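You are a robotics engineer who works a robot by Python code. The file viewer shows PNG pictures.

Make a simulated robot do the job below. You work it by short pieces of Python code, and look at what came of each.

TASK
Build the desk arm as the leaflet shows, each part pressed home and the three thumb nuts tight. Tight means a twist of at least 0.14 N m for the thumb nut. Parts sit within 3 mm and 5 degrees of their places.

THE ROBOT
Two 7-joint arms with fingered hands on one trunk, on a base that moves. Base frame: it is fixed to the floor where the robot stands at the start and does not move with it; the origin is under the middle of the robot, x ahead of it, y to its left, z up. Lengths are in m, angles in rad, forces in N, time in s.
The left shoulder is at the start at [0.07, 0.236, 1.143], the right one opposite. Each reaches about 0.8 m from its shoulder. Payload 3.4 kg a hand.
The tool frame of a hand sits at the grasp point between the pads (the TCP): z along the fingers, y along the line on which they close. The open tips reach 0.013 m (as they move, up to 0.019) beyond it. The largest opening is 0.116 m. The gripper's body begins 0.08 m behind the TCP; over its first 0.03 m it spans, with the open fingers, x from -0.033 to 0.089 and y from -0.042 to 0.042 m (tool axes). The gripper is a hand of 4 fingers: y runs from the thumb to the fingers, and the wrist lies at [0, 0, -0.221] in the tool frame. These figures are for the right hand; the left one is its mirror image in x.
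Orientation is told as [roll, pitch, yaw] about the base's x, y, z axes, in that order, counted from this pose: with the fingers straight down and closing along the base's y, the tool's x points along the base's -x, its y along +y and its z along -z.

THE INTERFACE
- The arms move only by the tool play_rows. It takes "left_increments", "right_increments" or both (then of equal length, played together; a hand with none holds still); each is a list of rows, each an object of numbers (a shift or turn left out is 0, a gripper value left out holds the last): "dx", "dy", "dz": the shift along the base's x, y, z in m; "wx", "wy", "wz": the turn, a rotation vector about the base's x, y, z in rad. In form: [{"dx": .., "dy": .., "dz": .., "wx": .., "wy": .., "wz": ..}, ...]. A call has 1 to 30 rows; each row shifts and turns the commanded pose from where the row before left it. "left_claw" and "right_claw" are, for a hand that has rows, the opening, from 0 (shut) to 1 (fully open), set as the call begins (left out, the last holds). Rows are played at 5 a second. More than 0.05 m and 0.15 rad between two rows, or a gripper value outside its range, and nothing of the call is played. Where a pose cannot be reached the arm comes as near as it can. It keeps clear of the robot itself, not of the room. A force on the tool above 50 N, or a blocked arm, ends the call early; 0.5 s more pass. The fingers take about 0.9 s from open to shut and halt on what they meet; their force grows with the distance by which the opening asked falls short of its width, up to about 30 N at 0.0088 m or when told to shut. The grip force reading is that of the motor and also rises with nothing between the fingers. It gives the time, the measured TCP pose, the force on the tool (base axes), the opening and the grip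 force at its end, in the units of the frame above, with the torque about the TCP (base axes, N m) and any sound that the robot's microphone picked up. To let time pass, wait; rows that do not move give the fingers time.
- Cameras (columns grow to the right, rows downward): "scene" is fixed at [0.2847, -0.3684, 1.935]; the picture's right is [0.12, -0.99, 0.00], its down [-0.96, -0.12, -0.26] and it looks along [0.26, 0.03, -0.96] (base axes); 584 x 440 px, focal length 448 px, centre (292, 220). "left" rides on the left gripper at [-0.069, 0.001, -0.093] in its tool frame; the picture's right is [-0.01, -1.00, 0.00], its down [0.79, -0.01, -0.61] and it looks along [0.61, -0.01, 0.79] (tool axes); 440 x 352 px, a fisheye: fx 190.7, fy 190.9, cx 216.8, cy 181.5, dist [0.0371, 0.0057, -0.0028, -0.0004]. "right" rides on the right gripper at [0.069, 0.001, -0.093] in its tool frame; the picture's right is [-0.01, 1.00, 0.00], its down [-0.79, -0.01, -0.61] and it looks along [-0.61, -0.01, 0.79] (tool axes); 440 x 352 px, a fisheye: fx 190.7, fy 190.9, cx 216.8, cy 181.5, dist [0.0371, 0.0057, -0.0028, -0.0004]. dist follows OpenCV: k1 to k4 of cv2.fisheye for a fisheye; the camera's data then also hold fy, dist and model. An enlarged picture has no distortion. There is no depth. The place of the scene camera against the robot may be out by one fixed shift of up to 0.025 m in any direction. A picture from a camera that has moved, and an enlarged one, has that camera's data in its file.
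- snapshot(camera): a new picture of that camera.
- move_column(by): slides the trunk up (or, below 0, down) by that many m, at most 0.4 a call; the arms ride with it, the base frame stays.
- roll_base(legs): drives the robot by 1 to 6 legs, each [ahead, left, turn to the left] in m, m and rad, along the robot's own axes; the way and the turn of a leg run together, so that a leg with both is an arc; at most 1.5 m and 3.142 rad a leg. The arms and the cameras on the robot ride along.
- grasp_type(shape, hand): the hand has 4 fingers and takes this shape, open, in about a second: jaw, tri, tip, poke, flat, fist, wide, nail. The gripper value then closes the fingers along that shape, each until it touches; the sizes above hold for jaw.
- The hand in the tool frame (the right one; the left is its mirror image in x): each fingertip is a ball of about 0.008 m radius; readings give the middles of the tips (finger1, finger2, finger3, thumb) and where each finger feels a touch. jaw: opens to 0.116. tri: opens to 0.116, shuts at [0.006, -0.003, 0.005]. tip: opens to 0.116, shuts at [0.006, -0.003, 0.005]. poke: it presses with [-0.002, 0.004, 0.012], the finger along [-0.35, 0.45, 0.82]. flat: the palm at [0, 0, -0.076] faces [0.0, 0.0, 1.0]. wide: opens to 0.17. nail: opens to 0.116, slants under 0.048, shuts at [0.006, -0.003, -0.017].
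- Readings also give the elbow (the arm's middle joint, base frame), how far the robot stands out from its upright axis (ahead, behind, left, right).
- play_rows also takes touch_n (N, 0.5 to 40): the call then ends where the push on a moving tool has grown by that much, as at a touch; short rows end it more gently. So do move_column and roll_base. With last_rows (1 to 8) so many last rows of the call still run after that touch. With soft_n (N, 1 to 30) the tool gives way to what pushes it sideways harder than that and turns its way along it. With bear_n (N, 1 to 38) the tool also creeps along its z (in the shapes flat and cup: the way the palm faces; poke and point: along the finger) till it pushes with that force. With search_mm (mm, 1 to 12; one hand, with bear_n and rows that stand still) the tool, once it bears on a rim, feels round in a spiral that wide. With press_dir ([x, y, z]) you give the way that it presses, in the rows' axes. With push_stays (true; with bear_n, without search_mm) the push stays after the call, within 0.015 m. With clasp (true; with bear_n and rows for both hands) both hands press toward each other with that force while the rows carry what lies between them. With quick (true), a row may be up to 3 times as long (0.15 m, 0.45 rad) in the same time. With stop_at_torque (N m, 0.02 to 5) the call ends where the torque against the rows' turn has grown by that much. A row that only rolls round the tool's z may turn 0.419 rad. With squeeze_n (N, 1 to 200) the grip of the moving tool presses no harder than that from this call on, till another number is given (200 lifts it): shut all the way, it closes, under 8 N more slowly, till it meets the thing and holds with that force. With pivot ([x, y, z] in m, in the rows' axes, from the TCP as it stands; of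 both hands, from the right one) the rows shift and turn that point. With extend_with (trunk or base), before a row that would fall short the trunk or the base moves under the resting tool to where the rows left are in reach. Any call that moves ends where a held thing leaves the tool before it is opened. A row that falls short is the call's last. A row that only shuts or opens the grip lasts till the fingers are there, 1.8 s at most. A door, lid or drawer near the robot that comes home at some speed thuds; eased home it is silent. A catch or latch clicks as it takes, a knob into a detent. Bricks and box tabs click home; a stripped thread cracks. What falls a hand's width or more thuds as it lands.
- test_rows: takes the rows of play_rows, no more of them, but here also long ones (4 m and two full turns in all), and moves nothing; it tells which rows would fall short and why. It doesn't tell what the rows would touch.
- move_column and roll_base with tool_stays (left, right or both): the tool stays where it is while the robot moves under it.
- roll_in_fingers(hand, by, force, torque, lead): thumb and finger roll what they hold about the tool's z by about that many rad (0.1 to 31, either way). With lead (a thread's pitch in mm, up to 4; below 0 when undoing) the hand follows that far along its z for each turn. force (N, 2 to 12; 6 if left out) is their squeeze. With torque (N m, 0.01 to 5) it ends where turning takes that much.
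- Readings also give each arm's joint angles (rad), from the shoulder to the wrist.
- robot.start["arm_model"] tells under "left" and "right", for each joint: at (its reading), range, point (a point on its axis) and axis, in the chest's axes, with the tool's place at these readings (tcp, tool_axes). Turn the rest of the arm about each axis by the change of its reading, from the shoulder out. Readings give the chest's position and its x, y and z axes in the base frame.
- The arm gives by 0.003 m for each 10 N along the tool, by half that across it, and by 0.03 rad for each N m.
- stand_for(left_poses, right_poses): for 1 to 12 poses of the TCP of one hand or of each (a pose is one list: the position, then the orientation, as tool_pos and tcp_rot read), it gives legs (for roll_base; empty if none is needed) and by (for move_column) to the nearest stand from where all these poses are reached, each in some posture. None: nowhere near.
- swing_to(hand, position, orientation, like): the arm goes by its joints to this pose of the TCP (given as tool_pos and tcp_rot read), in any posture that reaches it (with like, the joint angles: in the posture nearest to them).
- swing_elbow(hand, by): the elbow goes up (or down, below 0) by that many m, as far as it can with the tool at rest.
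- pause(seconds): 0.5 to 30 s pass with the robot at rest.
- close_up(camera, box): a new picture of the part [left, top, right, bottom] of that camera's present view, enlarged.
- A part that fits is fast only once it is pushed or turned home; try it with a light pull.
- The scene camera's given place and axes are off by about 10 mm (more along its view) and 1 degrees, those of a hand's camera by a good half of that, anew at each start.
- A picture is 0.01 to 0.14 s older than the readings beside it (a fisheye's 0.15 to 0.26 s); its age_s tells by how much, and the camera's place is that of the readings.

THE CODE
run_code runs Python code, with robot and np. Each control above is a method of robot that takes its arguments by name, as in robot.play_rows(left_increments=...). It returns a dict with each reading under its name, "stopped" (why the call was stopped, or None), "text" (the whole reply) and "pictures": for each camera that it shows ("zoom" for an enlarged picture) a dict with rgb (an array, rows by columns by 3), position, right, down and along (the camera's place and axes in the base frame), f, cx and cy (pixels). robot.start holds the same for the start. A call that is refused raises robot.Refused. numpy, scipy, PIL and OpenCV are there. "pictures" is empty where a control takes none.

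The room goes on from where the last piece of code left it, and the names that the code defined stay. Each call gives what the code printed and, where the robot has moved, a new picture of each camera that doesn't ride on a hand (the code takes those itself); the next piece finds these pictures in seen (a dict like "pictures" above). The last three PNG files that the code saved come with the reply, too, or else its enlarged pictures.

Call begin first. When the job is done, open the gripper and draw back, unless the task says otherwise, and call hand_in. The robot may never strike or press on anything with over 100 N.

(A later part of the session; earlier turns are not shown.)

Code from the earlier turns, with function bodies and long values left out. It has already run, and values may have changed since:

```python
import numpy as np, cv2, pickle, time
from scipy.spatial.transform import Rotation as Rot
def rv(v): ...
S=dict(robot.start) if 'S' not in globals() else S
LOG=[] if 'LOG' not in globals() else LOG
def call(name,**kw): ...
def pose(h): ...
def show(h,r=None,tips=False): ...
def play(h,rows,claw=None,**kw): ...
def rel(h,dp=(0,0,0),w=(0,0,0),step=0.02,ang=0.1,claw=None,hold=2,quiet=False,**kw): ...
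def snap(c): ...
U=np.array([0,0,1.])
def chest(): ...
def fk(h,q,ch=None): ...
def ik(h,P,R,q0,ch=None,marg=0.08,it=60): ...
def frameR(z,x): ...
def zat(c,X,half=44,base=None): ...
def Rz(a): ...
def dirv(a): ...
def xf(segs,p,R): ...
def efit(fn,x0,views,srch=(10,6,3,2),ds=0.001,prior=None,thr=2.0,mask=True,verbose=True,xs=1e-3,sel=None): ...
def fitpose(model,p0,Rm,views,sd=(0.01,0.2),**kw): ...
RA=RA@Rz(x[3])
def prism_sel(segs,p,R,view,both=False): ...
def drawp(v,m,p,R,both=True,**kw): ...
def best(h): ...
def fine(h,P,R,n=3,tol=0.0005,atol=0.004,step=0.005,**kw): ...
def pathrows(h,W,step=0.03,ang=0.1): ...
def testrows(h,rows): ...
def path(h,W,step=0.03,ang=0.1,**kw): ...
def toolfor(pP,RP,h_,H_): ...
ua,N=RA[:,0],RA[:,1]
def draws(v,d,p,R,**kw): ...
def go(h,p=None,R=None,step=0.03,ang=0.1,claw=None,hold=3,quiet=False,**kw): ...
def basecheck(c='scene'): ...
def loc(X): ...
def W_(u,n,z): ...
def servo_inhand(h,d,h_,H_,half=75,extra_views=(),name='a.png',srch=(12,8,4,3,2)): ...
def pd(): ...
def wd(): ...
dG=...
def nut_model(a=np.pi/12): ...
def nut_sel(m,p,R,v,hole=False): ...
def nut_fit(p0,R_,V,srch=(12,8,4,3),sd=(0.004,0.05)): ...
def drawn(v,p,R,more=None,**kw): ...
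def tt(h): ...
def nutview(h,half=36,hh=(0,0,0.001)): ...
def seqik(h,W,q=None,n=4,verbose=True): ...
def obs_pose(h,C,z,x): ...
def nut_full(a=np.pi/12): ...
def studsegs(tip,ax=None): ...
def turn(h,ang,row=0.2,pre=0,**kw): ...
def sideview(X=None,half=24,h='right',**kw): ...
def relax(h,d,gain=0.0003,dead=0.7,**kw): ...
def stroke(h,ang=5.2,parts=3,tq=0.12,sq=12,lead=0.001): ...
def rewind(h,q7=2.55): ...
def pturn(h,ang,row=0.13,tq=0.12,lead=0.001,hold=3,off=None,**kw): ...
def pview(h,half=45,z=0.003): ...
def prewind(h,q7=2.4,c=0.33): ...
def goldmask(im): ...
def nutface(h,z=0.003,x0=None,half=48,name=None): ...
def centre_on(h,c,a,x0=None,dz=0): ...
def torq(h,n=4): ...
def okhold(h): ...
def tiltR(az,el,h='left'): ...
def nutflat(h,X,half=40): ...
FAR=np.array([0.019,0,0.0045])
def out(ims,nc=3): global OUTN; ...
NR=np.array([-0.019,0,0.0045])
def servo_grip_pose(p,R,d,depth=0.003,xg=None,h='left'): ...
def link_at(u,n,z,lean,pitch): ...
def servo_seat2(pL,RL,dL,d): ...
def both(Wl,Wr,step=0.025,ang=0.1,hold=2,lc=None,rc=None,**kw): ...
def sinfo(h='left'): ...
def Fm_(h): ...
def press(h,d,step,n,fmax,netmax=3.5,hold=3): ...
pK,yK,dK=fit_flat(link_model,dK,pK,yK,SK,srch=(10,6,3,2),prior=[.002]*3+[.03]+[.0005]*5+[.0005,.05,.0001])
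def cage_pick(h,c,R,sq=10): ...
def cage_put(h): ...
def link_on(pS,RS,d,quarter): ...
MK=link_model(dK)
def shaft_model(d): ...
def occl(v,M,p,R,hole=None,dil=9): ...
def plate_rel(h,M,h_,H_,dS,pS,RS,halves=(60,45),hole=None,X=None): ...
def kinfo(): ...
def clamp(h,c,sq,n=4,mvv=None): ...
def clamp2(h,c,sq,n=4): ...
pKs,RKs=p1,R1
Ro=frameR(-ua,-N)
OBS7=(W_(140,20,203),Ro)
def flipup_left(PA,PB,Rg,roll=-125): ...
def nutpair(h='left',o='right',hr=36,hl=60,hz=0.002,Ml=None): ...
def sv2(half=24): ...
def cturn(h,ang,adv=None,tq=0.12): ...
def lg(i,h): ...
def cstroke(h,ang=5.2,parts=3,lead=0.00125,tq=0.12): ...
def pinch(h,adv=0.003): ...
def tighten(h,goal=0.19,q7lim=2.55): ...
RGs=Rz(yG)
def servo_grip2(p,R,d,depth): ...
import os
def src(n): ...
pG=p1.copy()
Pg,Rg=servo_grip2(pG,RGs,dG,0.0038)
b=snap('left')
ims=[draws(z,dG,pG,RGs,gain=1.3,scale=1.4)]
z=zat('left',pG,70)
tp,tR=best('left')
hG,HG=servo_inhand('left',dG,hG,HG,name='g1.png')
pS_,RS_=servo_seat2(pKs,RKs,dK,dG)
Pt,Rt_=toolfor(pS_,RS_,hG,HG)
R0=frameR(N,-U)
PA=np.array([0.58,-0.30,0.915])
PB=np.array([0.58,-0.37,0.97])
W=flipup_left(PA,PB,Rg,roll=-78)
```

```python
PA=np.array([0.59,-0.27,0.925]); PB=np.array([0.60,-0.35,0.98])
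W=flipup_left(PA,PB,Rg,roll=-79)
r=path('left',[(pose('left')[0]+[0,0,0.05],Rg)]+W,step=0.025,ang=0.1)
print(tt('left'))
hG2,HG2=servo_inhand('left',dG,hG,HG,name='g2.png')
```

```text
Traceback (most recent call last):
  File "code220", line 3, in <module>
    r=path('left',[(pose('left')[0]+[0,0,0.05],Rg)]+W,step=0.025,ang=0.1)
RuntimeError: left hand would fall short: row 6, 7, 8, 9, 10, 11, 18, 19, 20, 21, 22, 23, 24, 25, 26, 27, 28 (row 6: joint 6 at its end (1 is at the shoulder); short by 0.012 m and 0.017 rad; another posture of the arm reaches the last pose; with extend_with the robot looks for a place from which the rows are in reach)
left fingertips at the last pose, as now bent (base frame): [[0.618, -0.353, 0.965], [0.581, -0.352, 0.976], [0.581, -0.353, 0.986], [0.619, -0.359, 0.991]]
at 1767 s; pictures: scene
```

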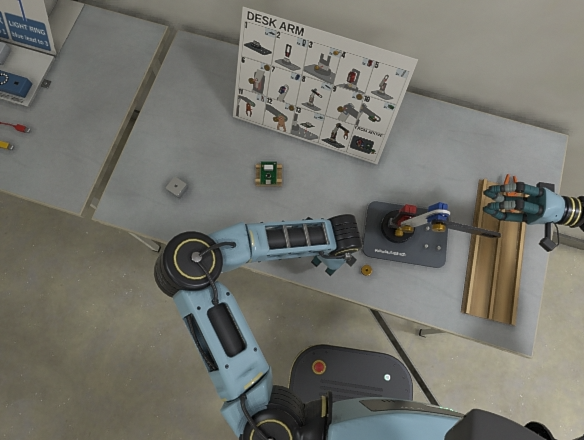

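```python
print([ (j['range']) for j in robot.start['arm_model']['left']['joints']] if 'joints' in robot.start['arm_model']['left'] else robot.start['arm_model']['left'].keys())
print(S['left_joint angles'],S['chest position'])
for PA,PB in [((0.60,-0.26,0.90),(0.61,-0.35,0.95)),((0.55,-0.32,0.89),(0.60,-0.35,0.95)),((0.52,-0.36,0.89),(0.58,-0.38,0.95)),((0.56,-0.30,0.88),(0.60,-0.35,0.93))]:
    W=flipup_left(np.array(PA),np.array(PB),Rg,roll=-79)
    rows=pathrows('left',[(pose('left')[0]+[0,0,0.02],Rg)]+W,0.025,0.1)
    print(PA,PB,len(rows),testrows('left',rows)[:260])
src('testrows')
```

```text
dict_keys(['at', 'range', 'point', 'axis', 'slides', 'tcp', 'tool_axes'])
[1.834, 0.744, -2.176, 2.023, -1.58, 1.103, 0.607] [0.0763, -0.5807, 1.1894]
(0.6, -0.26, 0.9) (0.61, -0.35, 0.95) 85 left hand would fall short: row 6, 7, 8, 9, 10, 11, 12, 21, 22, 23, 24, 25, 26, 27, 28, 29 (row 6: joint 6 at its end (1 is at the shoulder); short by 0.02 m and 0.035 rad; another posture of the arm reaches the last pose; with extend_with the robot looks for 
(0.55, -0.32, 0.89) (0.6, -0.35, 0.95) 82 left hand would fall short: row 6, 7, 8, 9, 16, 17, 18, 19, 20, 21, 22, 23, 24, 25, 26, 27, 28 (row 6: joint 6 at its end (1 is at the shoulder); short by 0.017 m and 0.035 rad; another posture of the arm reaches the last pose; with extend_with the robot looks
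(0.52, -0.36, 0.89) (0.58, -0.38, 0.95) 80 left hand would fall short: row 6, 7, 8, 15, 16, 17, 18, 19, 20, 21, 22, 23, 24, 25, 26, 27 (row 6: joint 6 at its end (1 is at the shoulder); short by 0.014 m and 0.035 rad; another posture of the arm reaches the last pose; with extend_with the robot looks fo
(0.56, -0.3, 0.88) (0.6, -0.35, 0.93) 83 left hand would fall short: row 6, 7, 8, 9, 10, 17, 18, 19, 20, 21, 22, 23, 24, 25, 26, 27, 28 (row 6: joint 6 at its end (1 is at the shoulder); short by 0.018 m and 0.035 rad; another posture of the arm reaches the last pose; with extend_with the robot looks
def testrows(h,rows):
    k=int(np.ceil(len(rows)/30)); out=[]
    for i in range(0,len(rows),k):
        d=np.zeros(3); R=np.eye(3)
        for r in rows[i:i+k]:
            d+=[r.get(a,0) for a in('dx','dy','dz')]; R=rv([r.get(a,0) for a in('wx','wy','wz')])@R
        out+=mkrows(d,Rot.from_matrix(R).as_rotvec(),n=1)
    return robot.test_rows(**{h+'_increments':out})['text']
at 1767 s; pictures: scene
```

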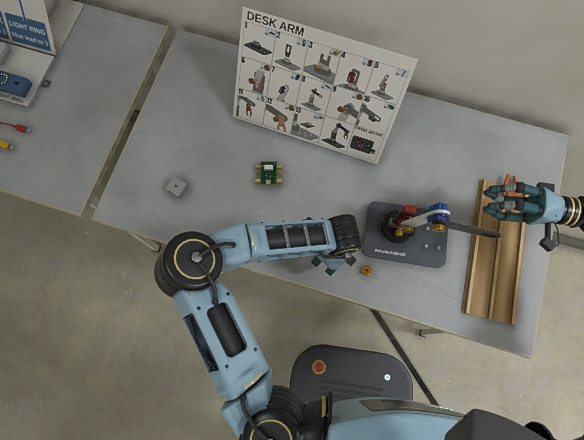

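```python
am=robot.start['arm_model']['left']; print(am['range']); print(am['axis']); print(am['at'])
src('ik'); src('fk'); src('pathrows')
import glob
fs=sorted(glob.glob('/workdir/runs/start0/*'),key=os.path.getmtime); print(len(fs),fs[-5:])
```

```text
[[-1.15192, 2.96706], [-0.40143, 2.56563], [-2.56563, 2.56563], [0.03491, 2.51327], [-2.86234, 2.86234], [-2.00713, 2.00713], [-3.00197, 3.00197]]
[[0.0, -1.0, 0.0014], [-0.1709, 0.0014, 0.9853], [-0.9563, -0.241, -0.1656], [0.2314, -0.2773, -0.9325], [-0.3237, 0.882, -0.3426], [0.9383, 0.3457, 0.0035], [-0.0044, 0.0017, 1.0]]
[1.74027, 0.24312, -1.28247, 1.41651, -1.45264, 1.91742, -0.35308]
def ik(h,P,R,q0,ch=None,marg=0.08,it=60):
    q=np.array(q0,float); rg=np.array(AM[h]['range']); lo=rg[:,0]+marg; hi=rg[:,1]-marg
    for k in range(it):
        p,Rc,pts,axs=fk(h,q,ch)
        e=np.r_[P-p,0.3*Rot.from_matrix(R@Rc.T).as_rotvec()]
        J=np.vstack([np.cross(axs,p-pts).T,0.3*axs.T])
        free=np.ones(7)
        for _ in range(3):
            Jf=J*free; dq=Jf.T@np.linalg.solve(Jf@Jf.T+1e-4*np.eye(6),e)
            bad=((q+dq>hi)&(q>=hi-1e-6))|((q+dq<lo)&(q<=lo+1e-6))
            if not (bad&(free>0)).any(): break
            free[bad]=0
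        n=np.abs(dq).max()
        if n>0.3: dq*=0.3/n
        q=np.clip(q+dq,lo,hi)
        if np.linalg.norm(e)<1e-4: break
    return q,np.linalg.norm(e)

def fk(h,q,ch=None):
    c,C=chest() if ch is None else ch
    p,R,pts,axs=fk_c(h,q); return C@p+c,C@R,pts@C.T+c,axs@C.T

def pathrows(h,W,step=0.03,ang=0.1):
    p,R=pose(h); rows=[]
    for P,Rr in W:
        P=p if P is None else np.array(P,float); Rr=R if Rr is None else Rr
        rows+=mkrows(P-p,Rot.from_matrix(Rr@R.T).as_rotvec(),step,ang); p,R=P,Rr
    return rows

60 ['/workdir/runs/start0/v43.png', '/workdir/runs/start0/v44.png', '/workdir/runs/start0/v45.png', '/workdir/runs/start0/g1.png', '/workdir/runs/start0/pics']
at 1767 s; pictures: none, as the robot has not moved
```

```python
p0,R0=pose('left')
RB0=frameR(dirv(-5),-U)@Rz(np.radians(-79))
Ry=frameR(-U,[0,-1,0])
cands={}
for PA in [(0.55,-0.33,0.92),(0.60,-0.26,0.92),(0.5,-0.35,0.92)]:
    PB=np.array([0.60,-0.35,0.98])
    cands['direct',PA]=[(p0+[0,0,0.04],Rg),(np.array(PA),Rg),(PB,RB0)]
    cands['yaw',PA]=[(p0+[0,0,0.04],Rg),(np.array(PA),Ry),(PB,RB0)]
    qa=seqik('left',[(np.array(PA),Rg)],verbose=False,n=8)
    qb,e=ik('left',PB,RB0,[0.9,0.9,-1.6,2.0,-1.0,-1.1,-1.3])
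    cands['neg',PA]=[(p0+[0,0,0.04],Rg),(np.array(PA),Rg)]+[fk('left',qa+(qb-qa)*t)[:2] for t in np.linspace(0,1,11)[1:]]
    print(qa.round(2),qb.round(2),e)
for k,W in cands.items():
    rows=pathrows('left',W,0.025,0.1); print(k,len(rows),testrows('left',rows)[:200].replace('\n',' '))
```

```text
[ 2.03  0.89 -2.3   1.8  -1.36  1.16  0.15] [ 0.87  1.27 -1.61  2.21 -0.89 -1.05 -1.28] 4.854702279510634e-06
[ 1.97  0.89 -2.29  1.51 -1.28  1.2  -0.15] [ 0.87  1.27 -1.61  2.21 -0.89 -1.05 -1.28] 4.854702279510634e-06
[ 2.12  0.95 -2.36  2.03 -1.43  1.15  0.32] [ 0.87  1.27 -1.61  2.21 -0.89 -1.05 -1.28] 4.854702279510634e-06
('direct', (0.55, -0.33, 0.92)) 39 left hand would fall short: row 10, 11, 12, 13, 14, 15, 16 (row 10: joint 6 at its end (1 is at the shoulder); short by 0.022 m and 0.0 rad; another posture of the arm reaches the last pose; with exte
('yaw', (0.55, -0.33, 0.92)) 41 every row is in reach left fingertips at the last pose, as now bent (base frame): [[0.622, -0.358, 0.985], [0.591, -0.35, 0.962], [0.583, -0.35, 0.968], [0.601, -0.359, 1.001]]
('neg', (0.55, -0.33, 0.92)) 53 left hand would fall short: row 10, 11, 12, 13, 14, 15, 16, 17, 18, 19, 20, 21, 22, 23, 24, 25 (row 10: joint 6 at its end (1 is at the shoulder); short by 0.022 m and 0.0 rad; another posture of the 
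('direct', (0.6, -0.26, 0.92)) 43 left hand would fall short: row 10, 11, 12, 13, 14, 15, 16, 17, 18, 19 (row 10: joint 6 at its end (1 is at the shoulder); short by 0.019 m and 0.0 rad; another posture of the arm reaches the last pos
('yaw', (0.6, -0.26, 0.92)) 43 left hand would fall short: row 12, 13, 14, 15, 16, 17 (row 12: joint 6 at its end (1 is at the shoulder); short by 0.024 m and 0.07 rad; another posture of the arm reaches the last pose; with extend_
('neg', (0.6, -0.26, 0.92)) 54 left hand would fall short: row 10, 11, 12, 13, 14, 15, 16, 17, 18, 19, 20, 21, 22, 23, 24, 25 (row 10: joint 6 at its end (1 is at the shoulder); short by 0.019 m and 0.0 rad; another posture of the 
('direct', (0.5, -0.35, 0.92)) 38 left hand would fall short: row 11, 12, 13 (row 11: joint 6 at its end (1 is at the shoulder); short by 0.041 m and 0.0 rad; another posture of the arm reaches the last pose; with extend_with the robo
('yaw', (0.5, -0.35, 0.92)) 41 every row is in reach left fingertips at the last pose, as now bent (base frame): [[0.622, -0.358, 0.985], [0.591, -0.35, 0.962], [0.583, -0.35, 0.968], [0.601, -0.359, 1.001]]
('neg', (0.5, -0.35, 0.92)) 52 left hand would fall short: row 11, 12, 13, 14, 15, 16, 17, 18, 19, 20, 21, 22, 23, 24 (row 11: joint 6 at its end (1 is at the shoulder); short by 0.041 m and 0.0 rad; another posture of the arm reac
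at 1767 s; pictures: scene
```

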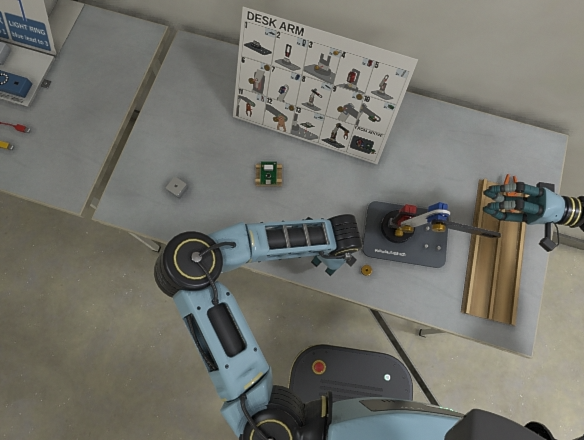

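```python
W=cands['yaw',(0.5,-0.35,0.92)]
r=path('left',W[:2],step=0.02,ang=0.07)
r=path('left',W[2:],step=0.02,ang=0.07)
print(tt('left'))
hG2,HG2=servo_inhand('left',dG,hG,HG,name='g2.png')
```

```text
left p=[0.4984, -0.35, 0.9204] rpy=[-1.565, 0.685, 0.002] F=[0.3, -0.3, -1.7] M=[0.02, 0.01, 0.02] w=0.0082 g=15.3
   q [0.929, 1.182, -1.602, 1.33, 0.023, 1.401, -1.562] elbow [0.2583, -0.106, 1.1113]
left p=[0.6018, -0.3484, 0.9786] rpy=[-1.274, -0.858, -0.337] F=[0.1, 0.5, -0.4] M=[0.01, 0.0, -0.03] w=0.0082 g=14.6
   q [1.11, 0.887, -1.335, 0.895, -0.356, 1.602, -2.745] elbow [0.3317, -0.155, 1.109]
w=0.0082 g=14.6 F=None tips=[[-18.8, 14.0, 3.1], [19.4, 4.4, 4.5], [18.9, -6.3, 4.5], [-19.5, -13.3, 4.2]] touch=[[-0.0192, 0.0096, 0.0035], None, None, [-0.0188, -0.0079, 0.0049]]
efit n=131/734 med|r|=0.37px inl=0.84
in hand [-13.28   0.79   0.08] [-0.39 -0.49  0.11]
at 1782 s; pictures: scene, g2.png
```

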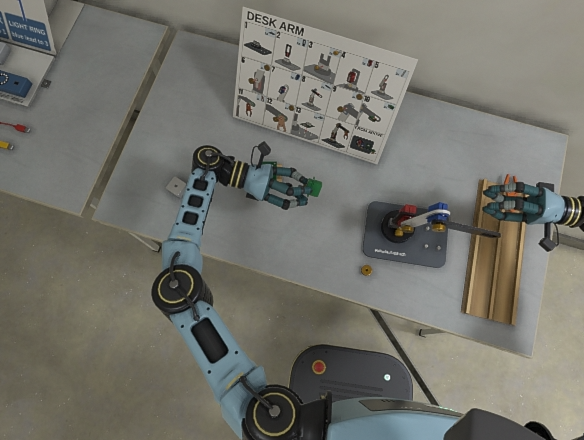

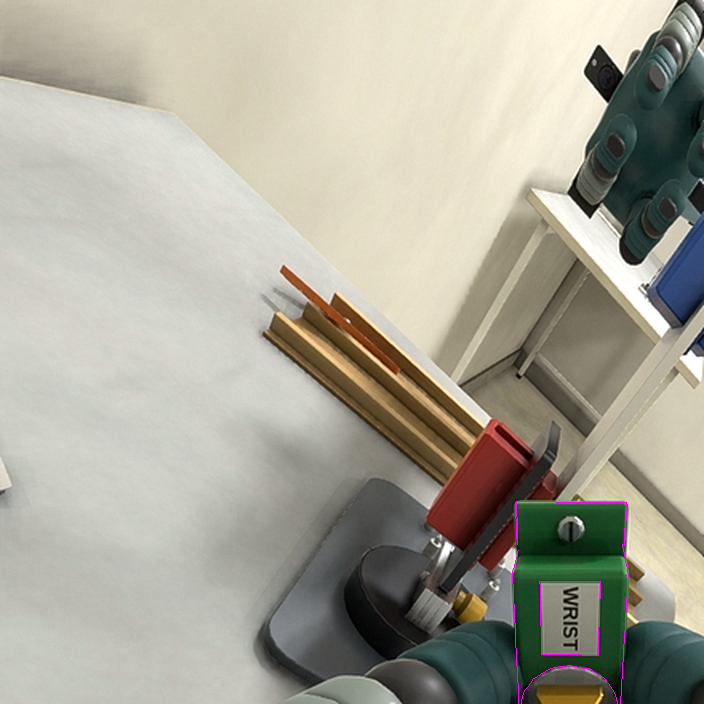

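```python
import re
src('rpy2R')
for f in sorted(glob.glob('/workdir/tools*.py'),key=lambda s:int(re.findall(r'\d+',s)[-1])):
    t=open(f).read()
    for i,l in enumerate(t.split('\n')):
        if re.search(r'\bR0\b|\bRy\b',l): print(os.path.basename(f),i,l[:170])
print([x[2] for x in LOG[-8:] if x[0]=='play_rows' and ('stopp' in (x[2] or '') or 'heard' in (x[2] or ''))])
# names assigned at top level of the tool files
g=set()
for f in glob.glob('/workdir/tools*.py'):
    for l in open(f).read().split('\n'):
        m=re.match(r'^([A-Za-z_][\w,]*)\s*=',l)
        if m: g|=set(m.group(1).split(','))
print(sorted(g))
```

```text
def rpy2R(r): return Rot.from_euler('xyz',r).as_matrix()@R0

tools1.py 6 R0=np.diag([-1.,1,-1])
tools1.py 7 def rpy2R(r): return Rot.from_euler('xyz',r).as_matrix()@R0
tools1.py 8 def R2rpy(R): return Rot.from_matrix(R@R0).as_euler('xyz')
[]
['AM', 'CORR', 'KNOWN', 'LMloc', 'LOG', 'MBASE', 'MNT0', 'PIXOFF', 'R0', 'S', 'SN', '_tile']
at 1782 s; pictures: none, as the robot has not moved
```

```python
_R00=np.diag([-1.,1,-1]); R0=_R00.copy()
def rpy2R(r): return Rot.from_euler('xyz',r).as_matrix()@_R00
def R2rpy(R): return Rot.from_matrix(R@_R00).as_euler('xyz')
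print(pose('left'),fk('left',S['left_joint angles'])[:2]); print(pose('right')[1].round(3),Ro.round(3))
hG2,HG2=servo_inhand('left',dG,hG,HG,name='g2.png')
RB0=frameR(dirv(-5),-U)@Rz(np.radians(-79))
pc,Rc_=pose('left'); print(np.degrees(Rot.from_matrix(RB0@Rc_.T).as_rotvec()))
PB=np.array([0.60,-0.35,0.98])
for nm,W in {'direct':[(PB,RB0)]}.items():
    print(nm,testrows('left',pathrows('left',W))[:300]); seqik('left',W)
qa=np.array(S['left_joint angles'])
for q0 in ([0.9,0.9,-1.6,2.0,-1.0,-1.1,-1.3],[0.45,0.9,-1.19,1.9,1.9,0.9,1.8]):
    qb,e=ik('left',PB,RB0,q0); W=[fk('left',qa+(qb-qa)*t)[:2] for t in np.linspace(0,1,11)[1:]]
    print(qb.round(2),e,testrows('left',pathrows('left',W))[:200]); print(np.array([w[0] for w in W]).round(3))
basecheck()
```

```text
(array([ 0.6018, -0.3484,  0.9786]), array([[-0.6172,  0.7795, -0.1074],
       [ 0.2162,  0.0368, -0.9756],
       [-0.7565, -0.6254, -0.1913]])) (array([ 0.6004, -0.3477,  0.9792]), array([[-0.6144,  0.7819, -0.1059],
       [ 0.2143,  0.0362, -0.9761],
       [-0.7593, -0.6224, -0.1897]]))
[[-0.999  0.003  0.047]
 [ 0.047 -0.002  0.999]
 [ 0.003  1.     0.002]] [[-0.999  0.     0.045]
 [ 0.045  0.     0.999]
 [-0.     1.    -0.   ]]
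efit n=176/731 med|r|=0.36px inl=0.78
in hand [-13.36   0.8   -0.13] [ 0.03 -0.76  0.1 ]
[-36.6537  26.8549  89.551 ]
direct every row is in reach
left fingertips at the last pose, as now bent (base frame): [[0.606, -0.331, 0.971], [0.601, -0.37, 0.973], [0.601, -0.372, 0.983], [0.605, -0.336, 0.997]]
[ 0.6  -0.35  0.98] z [ 0.99 -0.11  0.  ] q [-0.37  0.28 -0.03  2.21 -0.17 -0.27 -2.92] e0.0000 wr [ 0.38 -0.33  0.98] el [ 0.08 -0.27  0.93]
[ 0.87  1.27 -1.61  2.21 -0.89 -1.05 -1.28] 4.658012812943949e-06 every row is in reach
left fingertips at the last pose, as now bent (base frame): [[0.606, -0.33, 0.97], [0.602, -0.369, 0.972], [0.601, -0.371, 0.982], [0.605, -0.335, 0.996]]
[[ 0.621 -0.364  0.945]
 [ 0.638 -0.375  0.914]
 [ 0.651 -0.381  0.891]
 [ 0.661 -0.384  0.876]
 [ 0.666 -0.384  0.872]
 [ 0.666 -0.383  0.877]
 [ 0.659 -0.38   0.892]
 [ 0.647 -0.374  0.916]
 [ 0.627 -0.364  0.946]
 [ 0.6   -0.35   0.98 ]]
[ 0.38  1.24 -1.09  2.21  2.22  0.94  1.76] 4.037611450715262e-06 every row is in reach
left fingertips at the last pose, as now bent (base frame): [[0.605, -0.33, 0.97], [0.601, -0.369, 0.972], [0.601, -0.371, 0.982], [0.605, -0.335, 0.996]]
[[ 0.597 -0.373  1.019]
 [ 0.596 -0.384  1.059]
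 [ 0.599 -0.38   1.093]
 [ 0.607 -0.367  1.117]
 [ 0.617 -0.349  1.126]
 [ 0.628 -0.332  1.119]
 [ 0.635 -0.32   1.098]
 [ 0.636 -0.318  1.064]
 [ 0.625 -0.328  1.023]
 [ 0.6   -0.35   0.98 ]]
base shift [array([-0.9, -0.1]), array([-0.8, -0. ]), array([-0.8,  0. ])]
at 1782 s; pictures: scene, g2.png
```

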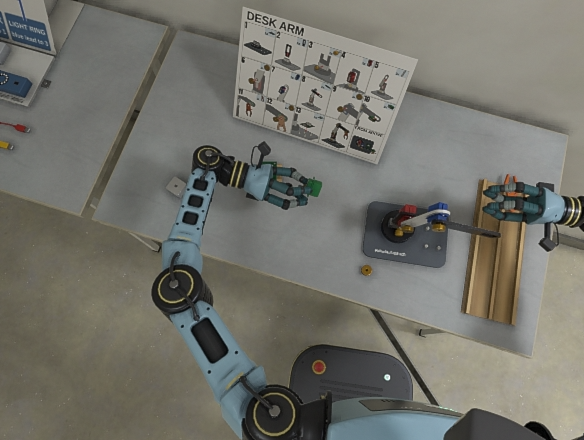

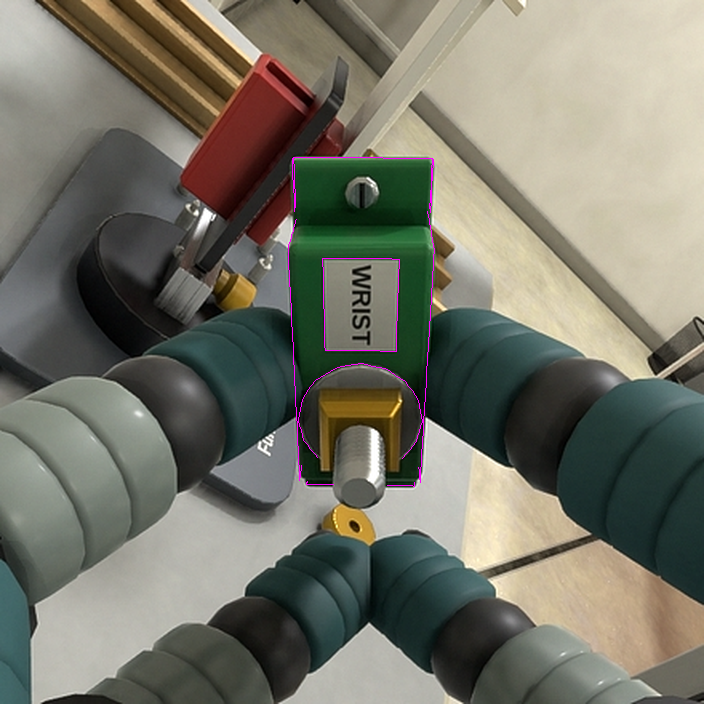

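```python
qb,e=ik('left',PB,RB0,[0.45,0.9,-1.19,1.9,1.9,0.9,1.8]); W=[fk('left',qa+(qb-qa)*t)[:2] for t in np.linspace(0,1,11)[1:]]
r=path('left',W,step=0.02,ang=0.08)
print(pose('left')[1].round(3)); print(tt('left'))
hG2,HG2=servo_inhand('left',dG,hG,HG,name='g2.png')
```

```text
left p=[0.5985, -0.3521, 0.9816] rpy=[-1.57, -0.198, 1.454] F=[-1.2, -0.3, -0.1] M=[0.01, -0.03, 0.02] w=0.0086 g=15.2
   q [0.628, 1.274, -1.356, 2.224, 2.231, 1.0, 1.813] elbow [0.2227, -0.095, 1.1057]
[[-0.114  0.022  0.993]
 [-0.974  0.195 -0.116]
 [-0.197 -0.98  -0.001]]
w=0.0086 g=15.2 F=None tips=[[-19.1, 13.9, 3.2], [19.4, 4.4, 4.5], [18.9, -6.3, 4.5], [-19.2, -12.8, 4.5]] touch=[[-0.0192, 0.0077, 0.0038], None, None, [-0.0185, -0.007, 0.0046]]
efit n=159/729 med|r|=0.34px inl=0.86
in hand [-13.2    0.68   0.17] [-0.77 -0.72  0.09]
at 1801 s; pictures: scene, g2.png
```

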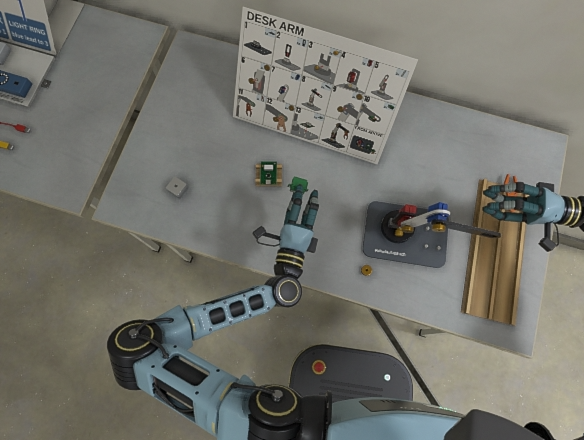

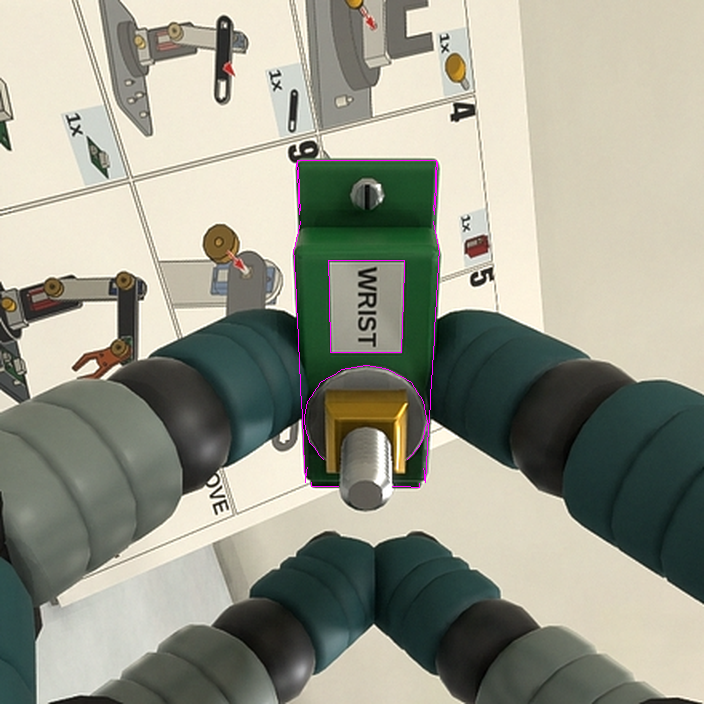

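```python
hG,HG=hG2,HG2
print({k:v for k,v in S.items() if 'stand' in k or 'base' in k or 'robot' in k})
print(LOG[-3][2][-900:])
pS_,RS_=servo_seat2(pKs,RKs,dK,dG); Pt,Rt_=toolfor(pS_,RS_,hG,HG)
c,C=chest()
for dx,dy in [(0,0),(-0.02,-0.12),(-0.05,-0.16),(-0.05,-0.22)]:
    ch=(c+[dx,dy,0],C); o=[]
    for P in (Pt-N*0.05,Pt):
        q,e=ik('left',P,Rt_,[0.3,0.2,-1.3,2.0,1.9,1.4,1.7],ch); o.append((q.round(2),round(e,4)))
    q,e=ik('right',OBS7[0] if isinstance(OBS7,tuple) else OBS7,Ro,S['right_joint angles'],ch)
    print(dx,dy,o,q.round(2),round(e,4))
```

```text
{'robot x, y, heading': [0.0725, -0.5794, -0.026], 'stands out': [0.579, 0.263, 0.556, 0.5]}
, -0.0094, 0.004]]
left_joint angles: [0.939, 1.038, -1.407, 1.408, 0.726, 1.393, -1.056]
left_elbow: [0.2919, -0.1279, 1.0997]
right_tool_pos: [0.6089, -0.7367, 1.0452]
right_tcp_rot: [1.573, 0.003, -0.047]
right_wrist_force: [0.1, 0.2, 0.4]
right_moment: [0.02, 0.02, 0.02]
right_gripper_width: 0.0052
right_grip_force: 0.0
right_shape: jaw
right_fingertips: [[0.0189, 0.0103, 0.0049], [-0.0188, 0.0115, 0.0039], [-0.019, -0.0122, 0.0052], [0.0186, -0.0116, 0.005]]
right_joint angles: [1.199, 0.923, -1.463, 1.257, -0.061, 1.22, 1.307]
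right_elbow: [0.3084, -1.0228, 1.1252]
left joints allow a turn about the tool's z of: [2.094, -4.189]
trunk travel left (down, up): [-0.697, 0.243]
robot x, y, heading: [0.0725, -0.5794, -0.026]
stands out: [0.58, 0.263, 0.521, 0.5]
chest position: [0.0771, -0.5798, 1.19]
chest axes: [[0.9997, -0.0253, -0.0028], [0.0253, 0.9997, -0.0001], [0.0028, 0.0, 1.0]]
0 0 [(array([ 0.38, -0.25, -1.43,  1.57,  1.93,  1.5 ,  1.1 ]), np.float64(0.0)), (array([ 0.47, -0.26, -1.35,  1.47,  2.01,  1.41,  1.14]), np.float64(0.0))] [ 1.2   0.91 -1.46  1.24 -0.06  1.23  1.31] 0.0
-0.02 -0.12 [(array([ 0.36,  0.17, -1.36,  2.03,  2.01,  1.46,  1.04]), np.float64(0.0)), (array([ 0.44,  0.16, -1.27,  1.92,  2.11,  1.37,  1.08]), np.float64(0.0))] [ 1.22  0.67 -1.48  1.24 -0.08  0.98  1.32] 0.0
-0.05 -0.16 [(array([ 0.39,  0.31, -1.28,  2.1 ,  2.1 ,  1.39,  1.07]), np.float64(0.0)), (array([ 0.47,  0.29, -1.21,  1.98,  2.19,  1.3 ,  1.11]), np.float64(0.0))] [ 1.25  0.48 -1.48  1.02 -0.09  1.01  1.34] 0.0001
-0.05 -0.22 [(array([ 0.35,  0.55, -1.23,  2.26,  2.14,  1.35,  1.13]), np.float64(0.0)), (array([ 0.44,  0.51, -1.16,  2.14,  2.25,  1.26,  1.15]), np.float64(0.0001))] [ 1.25  0.34 -1.48  0.97 -0.09  0.92  1.34] 0.0
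at 1801 s; pictures: none, as the robot has not moved
```

```python
W=[(np.array([0.53,-0.42,1.0]),RB0),(np.array([0.485,-0.50,1.01]),Rt_),(np.array([0.475,-0.62,1.013]),Rt_)]
seqik('left',W)
r=path('left',W,step=0.025)
r=call('roll_base',legs=[[-0.017,-0.121,0.0]]); print(r['stopped'],S['robot x, y, heading'])
show('left'); show('right'); print(S['left_joint angles'])
```

```text
[ 0.53 -0.42  1.  ] z [ 0.99 -0.11  0.  ] q [ 0.56  1.14 -1.43  2.43  2.22  1.27  1.56] e0.0022 wr [ 0.31 -0.4   1.  ] el [ 0.23 -0.11  1.07]
[ 0.485 -0.5    1.01 ] z [ 1.   -0.06  0.01] q [ 0.52  0.75 -1.52  2.43  2.12  1.56  1.28] e0.0000 wr [ 0.26 -0.49  1.01] el [ 0.26 -0.18  1.  ]
[ 0.475 -0.62   1.013] z [ 1.   -0.06  0.01] q [ 0.53  0.25 -1.55  2.12  2.08  1.67  1.11] e0.0000 wr [ 0.25 -0.61  1.01] el [ 0.29 -0.31  0.95]
left p=[0.4744, -0.6211, 1.0096] rpy=[-1.587, -0.186, 1.52] F=[-0.5, -0.1, -0.8] M=[-0.02, 0.01, 0.01] w=0.0085 g=15.5
   q [0.503, 0.25, -1.548, 2.108, 2.056, 1.66, 1.121] elbow [0.281, -0.3085, 0.9498]
None [0.053, -0.7012, -0.029]
left p=[0.4538, -0.7437, 1.0106] rpy=[-1.587, -0.185, 1.519] F=[0.3, -0.5, 0.2] M=[0.0, 0.02, 0.01] w=0.0085 g=14.9
right p=[0.5869, -0.862, 1.0449] rpy=[1.573, 0.003, -0.048] F=[0.3, 0.1, -0.8] M=[0.0, 0.01, -0.03] w=0.0052 g=0.1
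[0.503, 0.25, -1.548, 2.112, 2.056, 1.66, 1.121]
at 1806 s; pictures: scene
```

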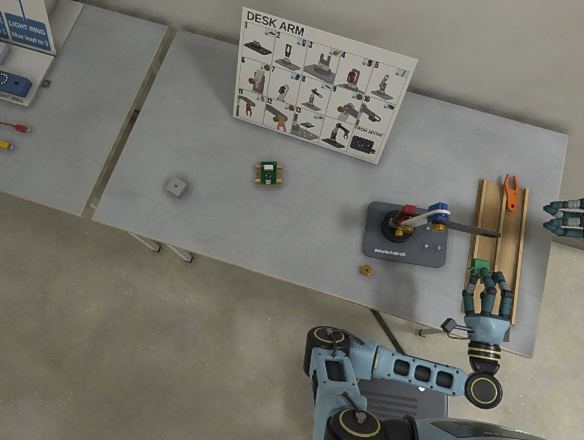

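```python
go('right',W_(215,20,195),Ro)
Xw=pKs+RKs@[0.10,0,0]
vl=zat('left',Xw,95); vr=zat('right',Xw,70); vs=zat('scene',pKs+RKs@[0.07,0,0],50)
out([drawp(v,MK,pKs,RKs,gain=1.5,scale=1.9) for v in (vl,vr,vs)],2)
```

```text
right at [0.605, -0.8107, 1.0368] err [ 0.1 -0.6  0.5] [-0.2 -0.2  0.2] F [0.43, 0.57, 0.17] w 0.0052
at 1808 s; pictures: scene, v46.png
```

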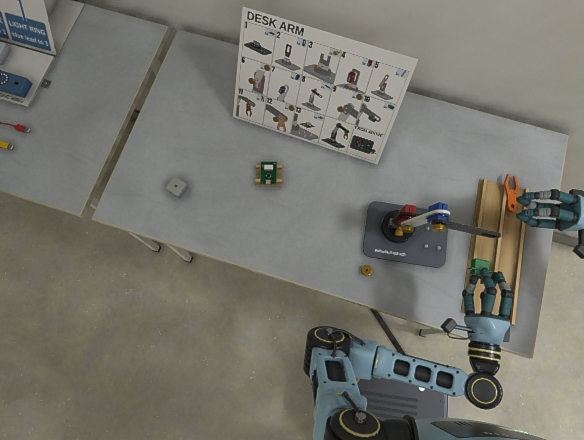

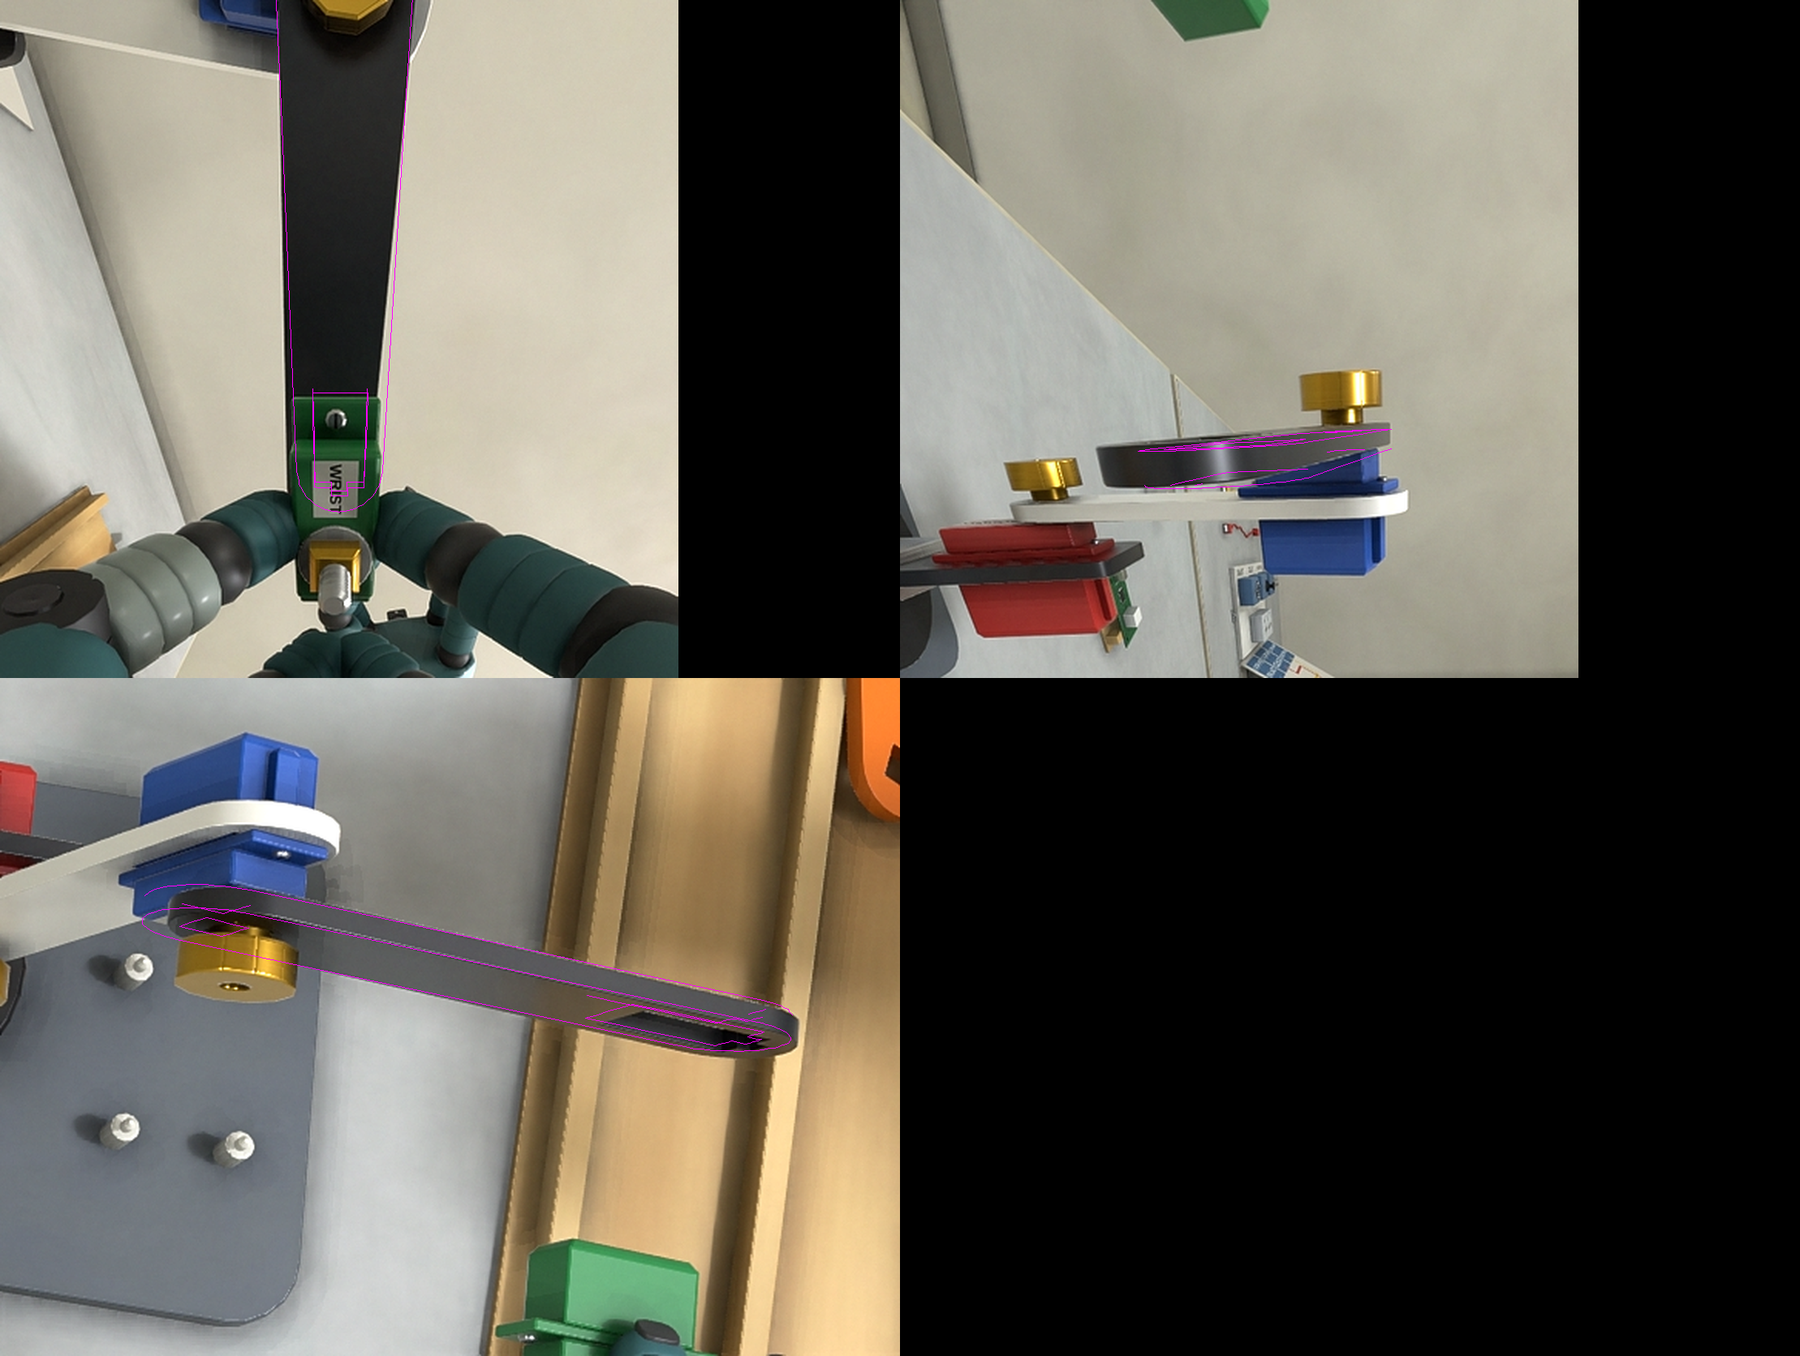

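```python
print(loc(pose('left')[0]))
both([(W_(215,-125,160),Rt_)],[(W_(240,-15,190),Ro)])
Xw=pKs+RKs@[0.09,0,0]
vl=zat('left',Xw,70); vr=zat('right',Xw+RKs@[0.02,0,0],40); vs=zat('scene',pKs+RKs@[0.07,0,0],50)
pk0=pKs+ua*0.007; Rk0=rv(N*np.radians(2))@RKs
V=[vl,vr,vs]
pK,RK=fitpose(MK,pk0,Rk0,V,sel=[prism_sel(MK,pk0,Rk0,v) for v in V],srch=(14,8,5,3,2),sd=(0.005,0.05))
print(loc(pK),(RA.T@RK).round(3))
out([drawp(v,MK,pK,RK,gain=1.7,scale=1.9) for v in V],2)
```

```text
[ 154.8 -134.3  168.1]
left [ 214.4 -124.2  160.6] q [0.506, 0.037, -1.541, 1.869, 2.058, 1.641, 1.141] F [0.23, -0.5, -0.55]
right [239.9 -14.9 189.9] q [1.155, 0.939, -1.454, 1.379, -0.077, 1.122, 1.274] F [0.07, 0.4, -0.13]

efit n=904/2868 med|r|=0.73px inl=0.64
[ 39.6 -45.9 194.7] [[ 0.976  0.216  0.021]
 [ 0.006  0.069 -0.998]
 [-0.217  0.974  0.066]]
at 1809 s; pictures: scene, v47.png
```

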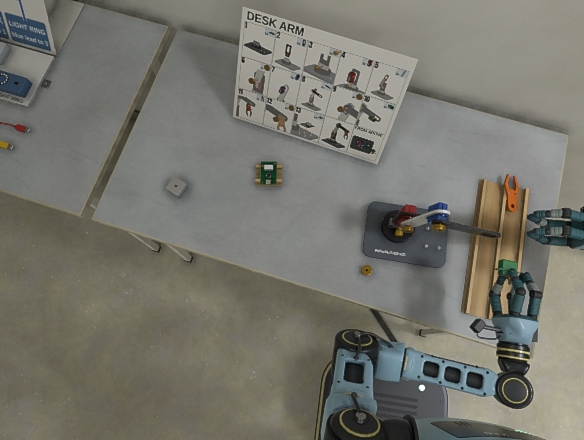

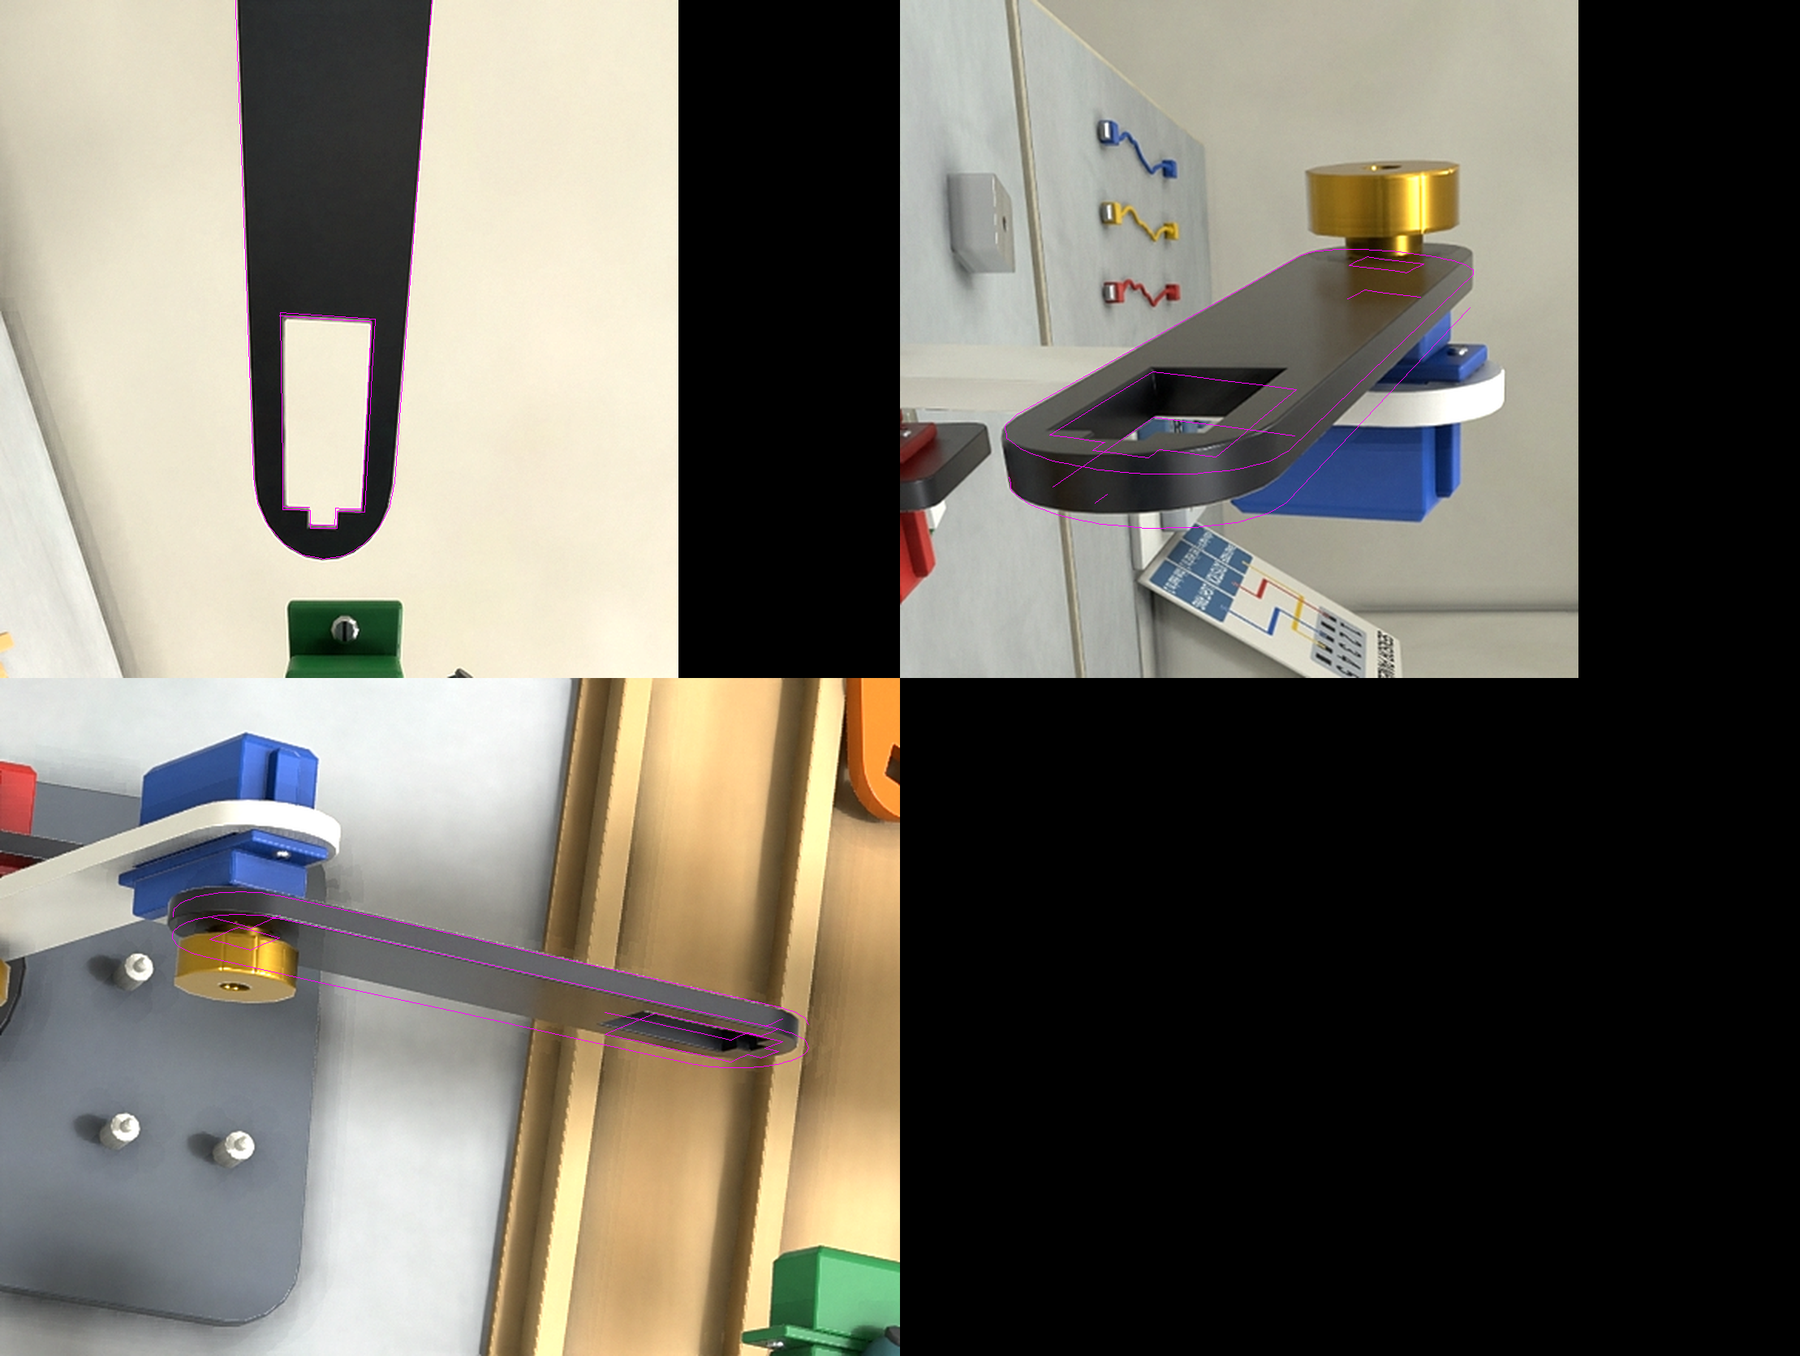

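```python
pk0=W_(39.6,-46.0,194.7); Rk0=rv(N*np.radians(2.1))@RKs
f=lambda x: xf(MK,pk0+Rk0@x[:3],Rk0@rv(x[3:]))
x=efit(f,np.zeros(6),V,prior=[0.004]*3+[0.002,0.03,0.03],xs=np.r_[[1e-3]*3,[2e-2]*3],sel=[prism_sel(MK,pk0,Rk0,v,True) for v in V],srch=(10,6,4))
pk1,Rk1=pk0+Rk0@x[:3],Rk0@rv(x[3:])
pK,RK=fitpose(MK,pk1,Rk1,V,sel=[prism_sel(MK,pk1,Rk1,v,True) for v in V],srch=(4,3,2),sd=(0.005,0.02))
print(loc(pK),(RA.T@RK).round(3))
out([drawp(v,MK,pK,RK,gain=1.7,scale=1.9) for v in V],2)
```

```text
efit n=1436/2868 med|r|=1.02px inl=0.50
efit n=1223/2868 med|r|=0.54px inl=0.61
[ 39.4 -47.7 194.7] [[ 0.975  0.223 -0.001]
 [ 0.009 -0.044 -0.999]
 [-0.223  0.974 -0.045]]
at 1809 s; pictures: v48.png
```

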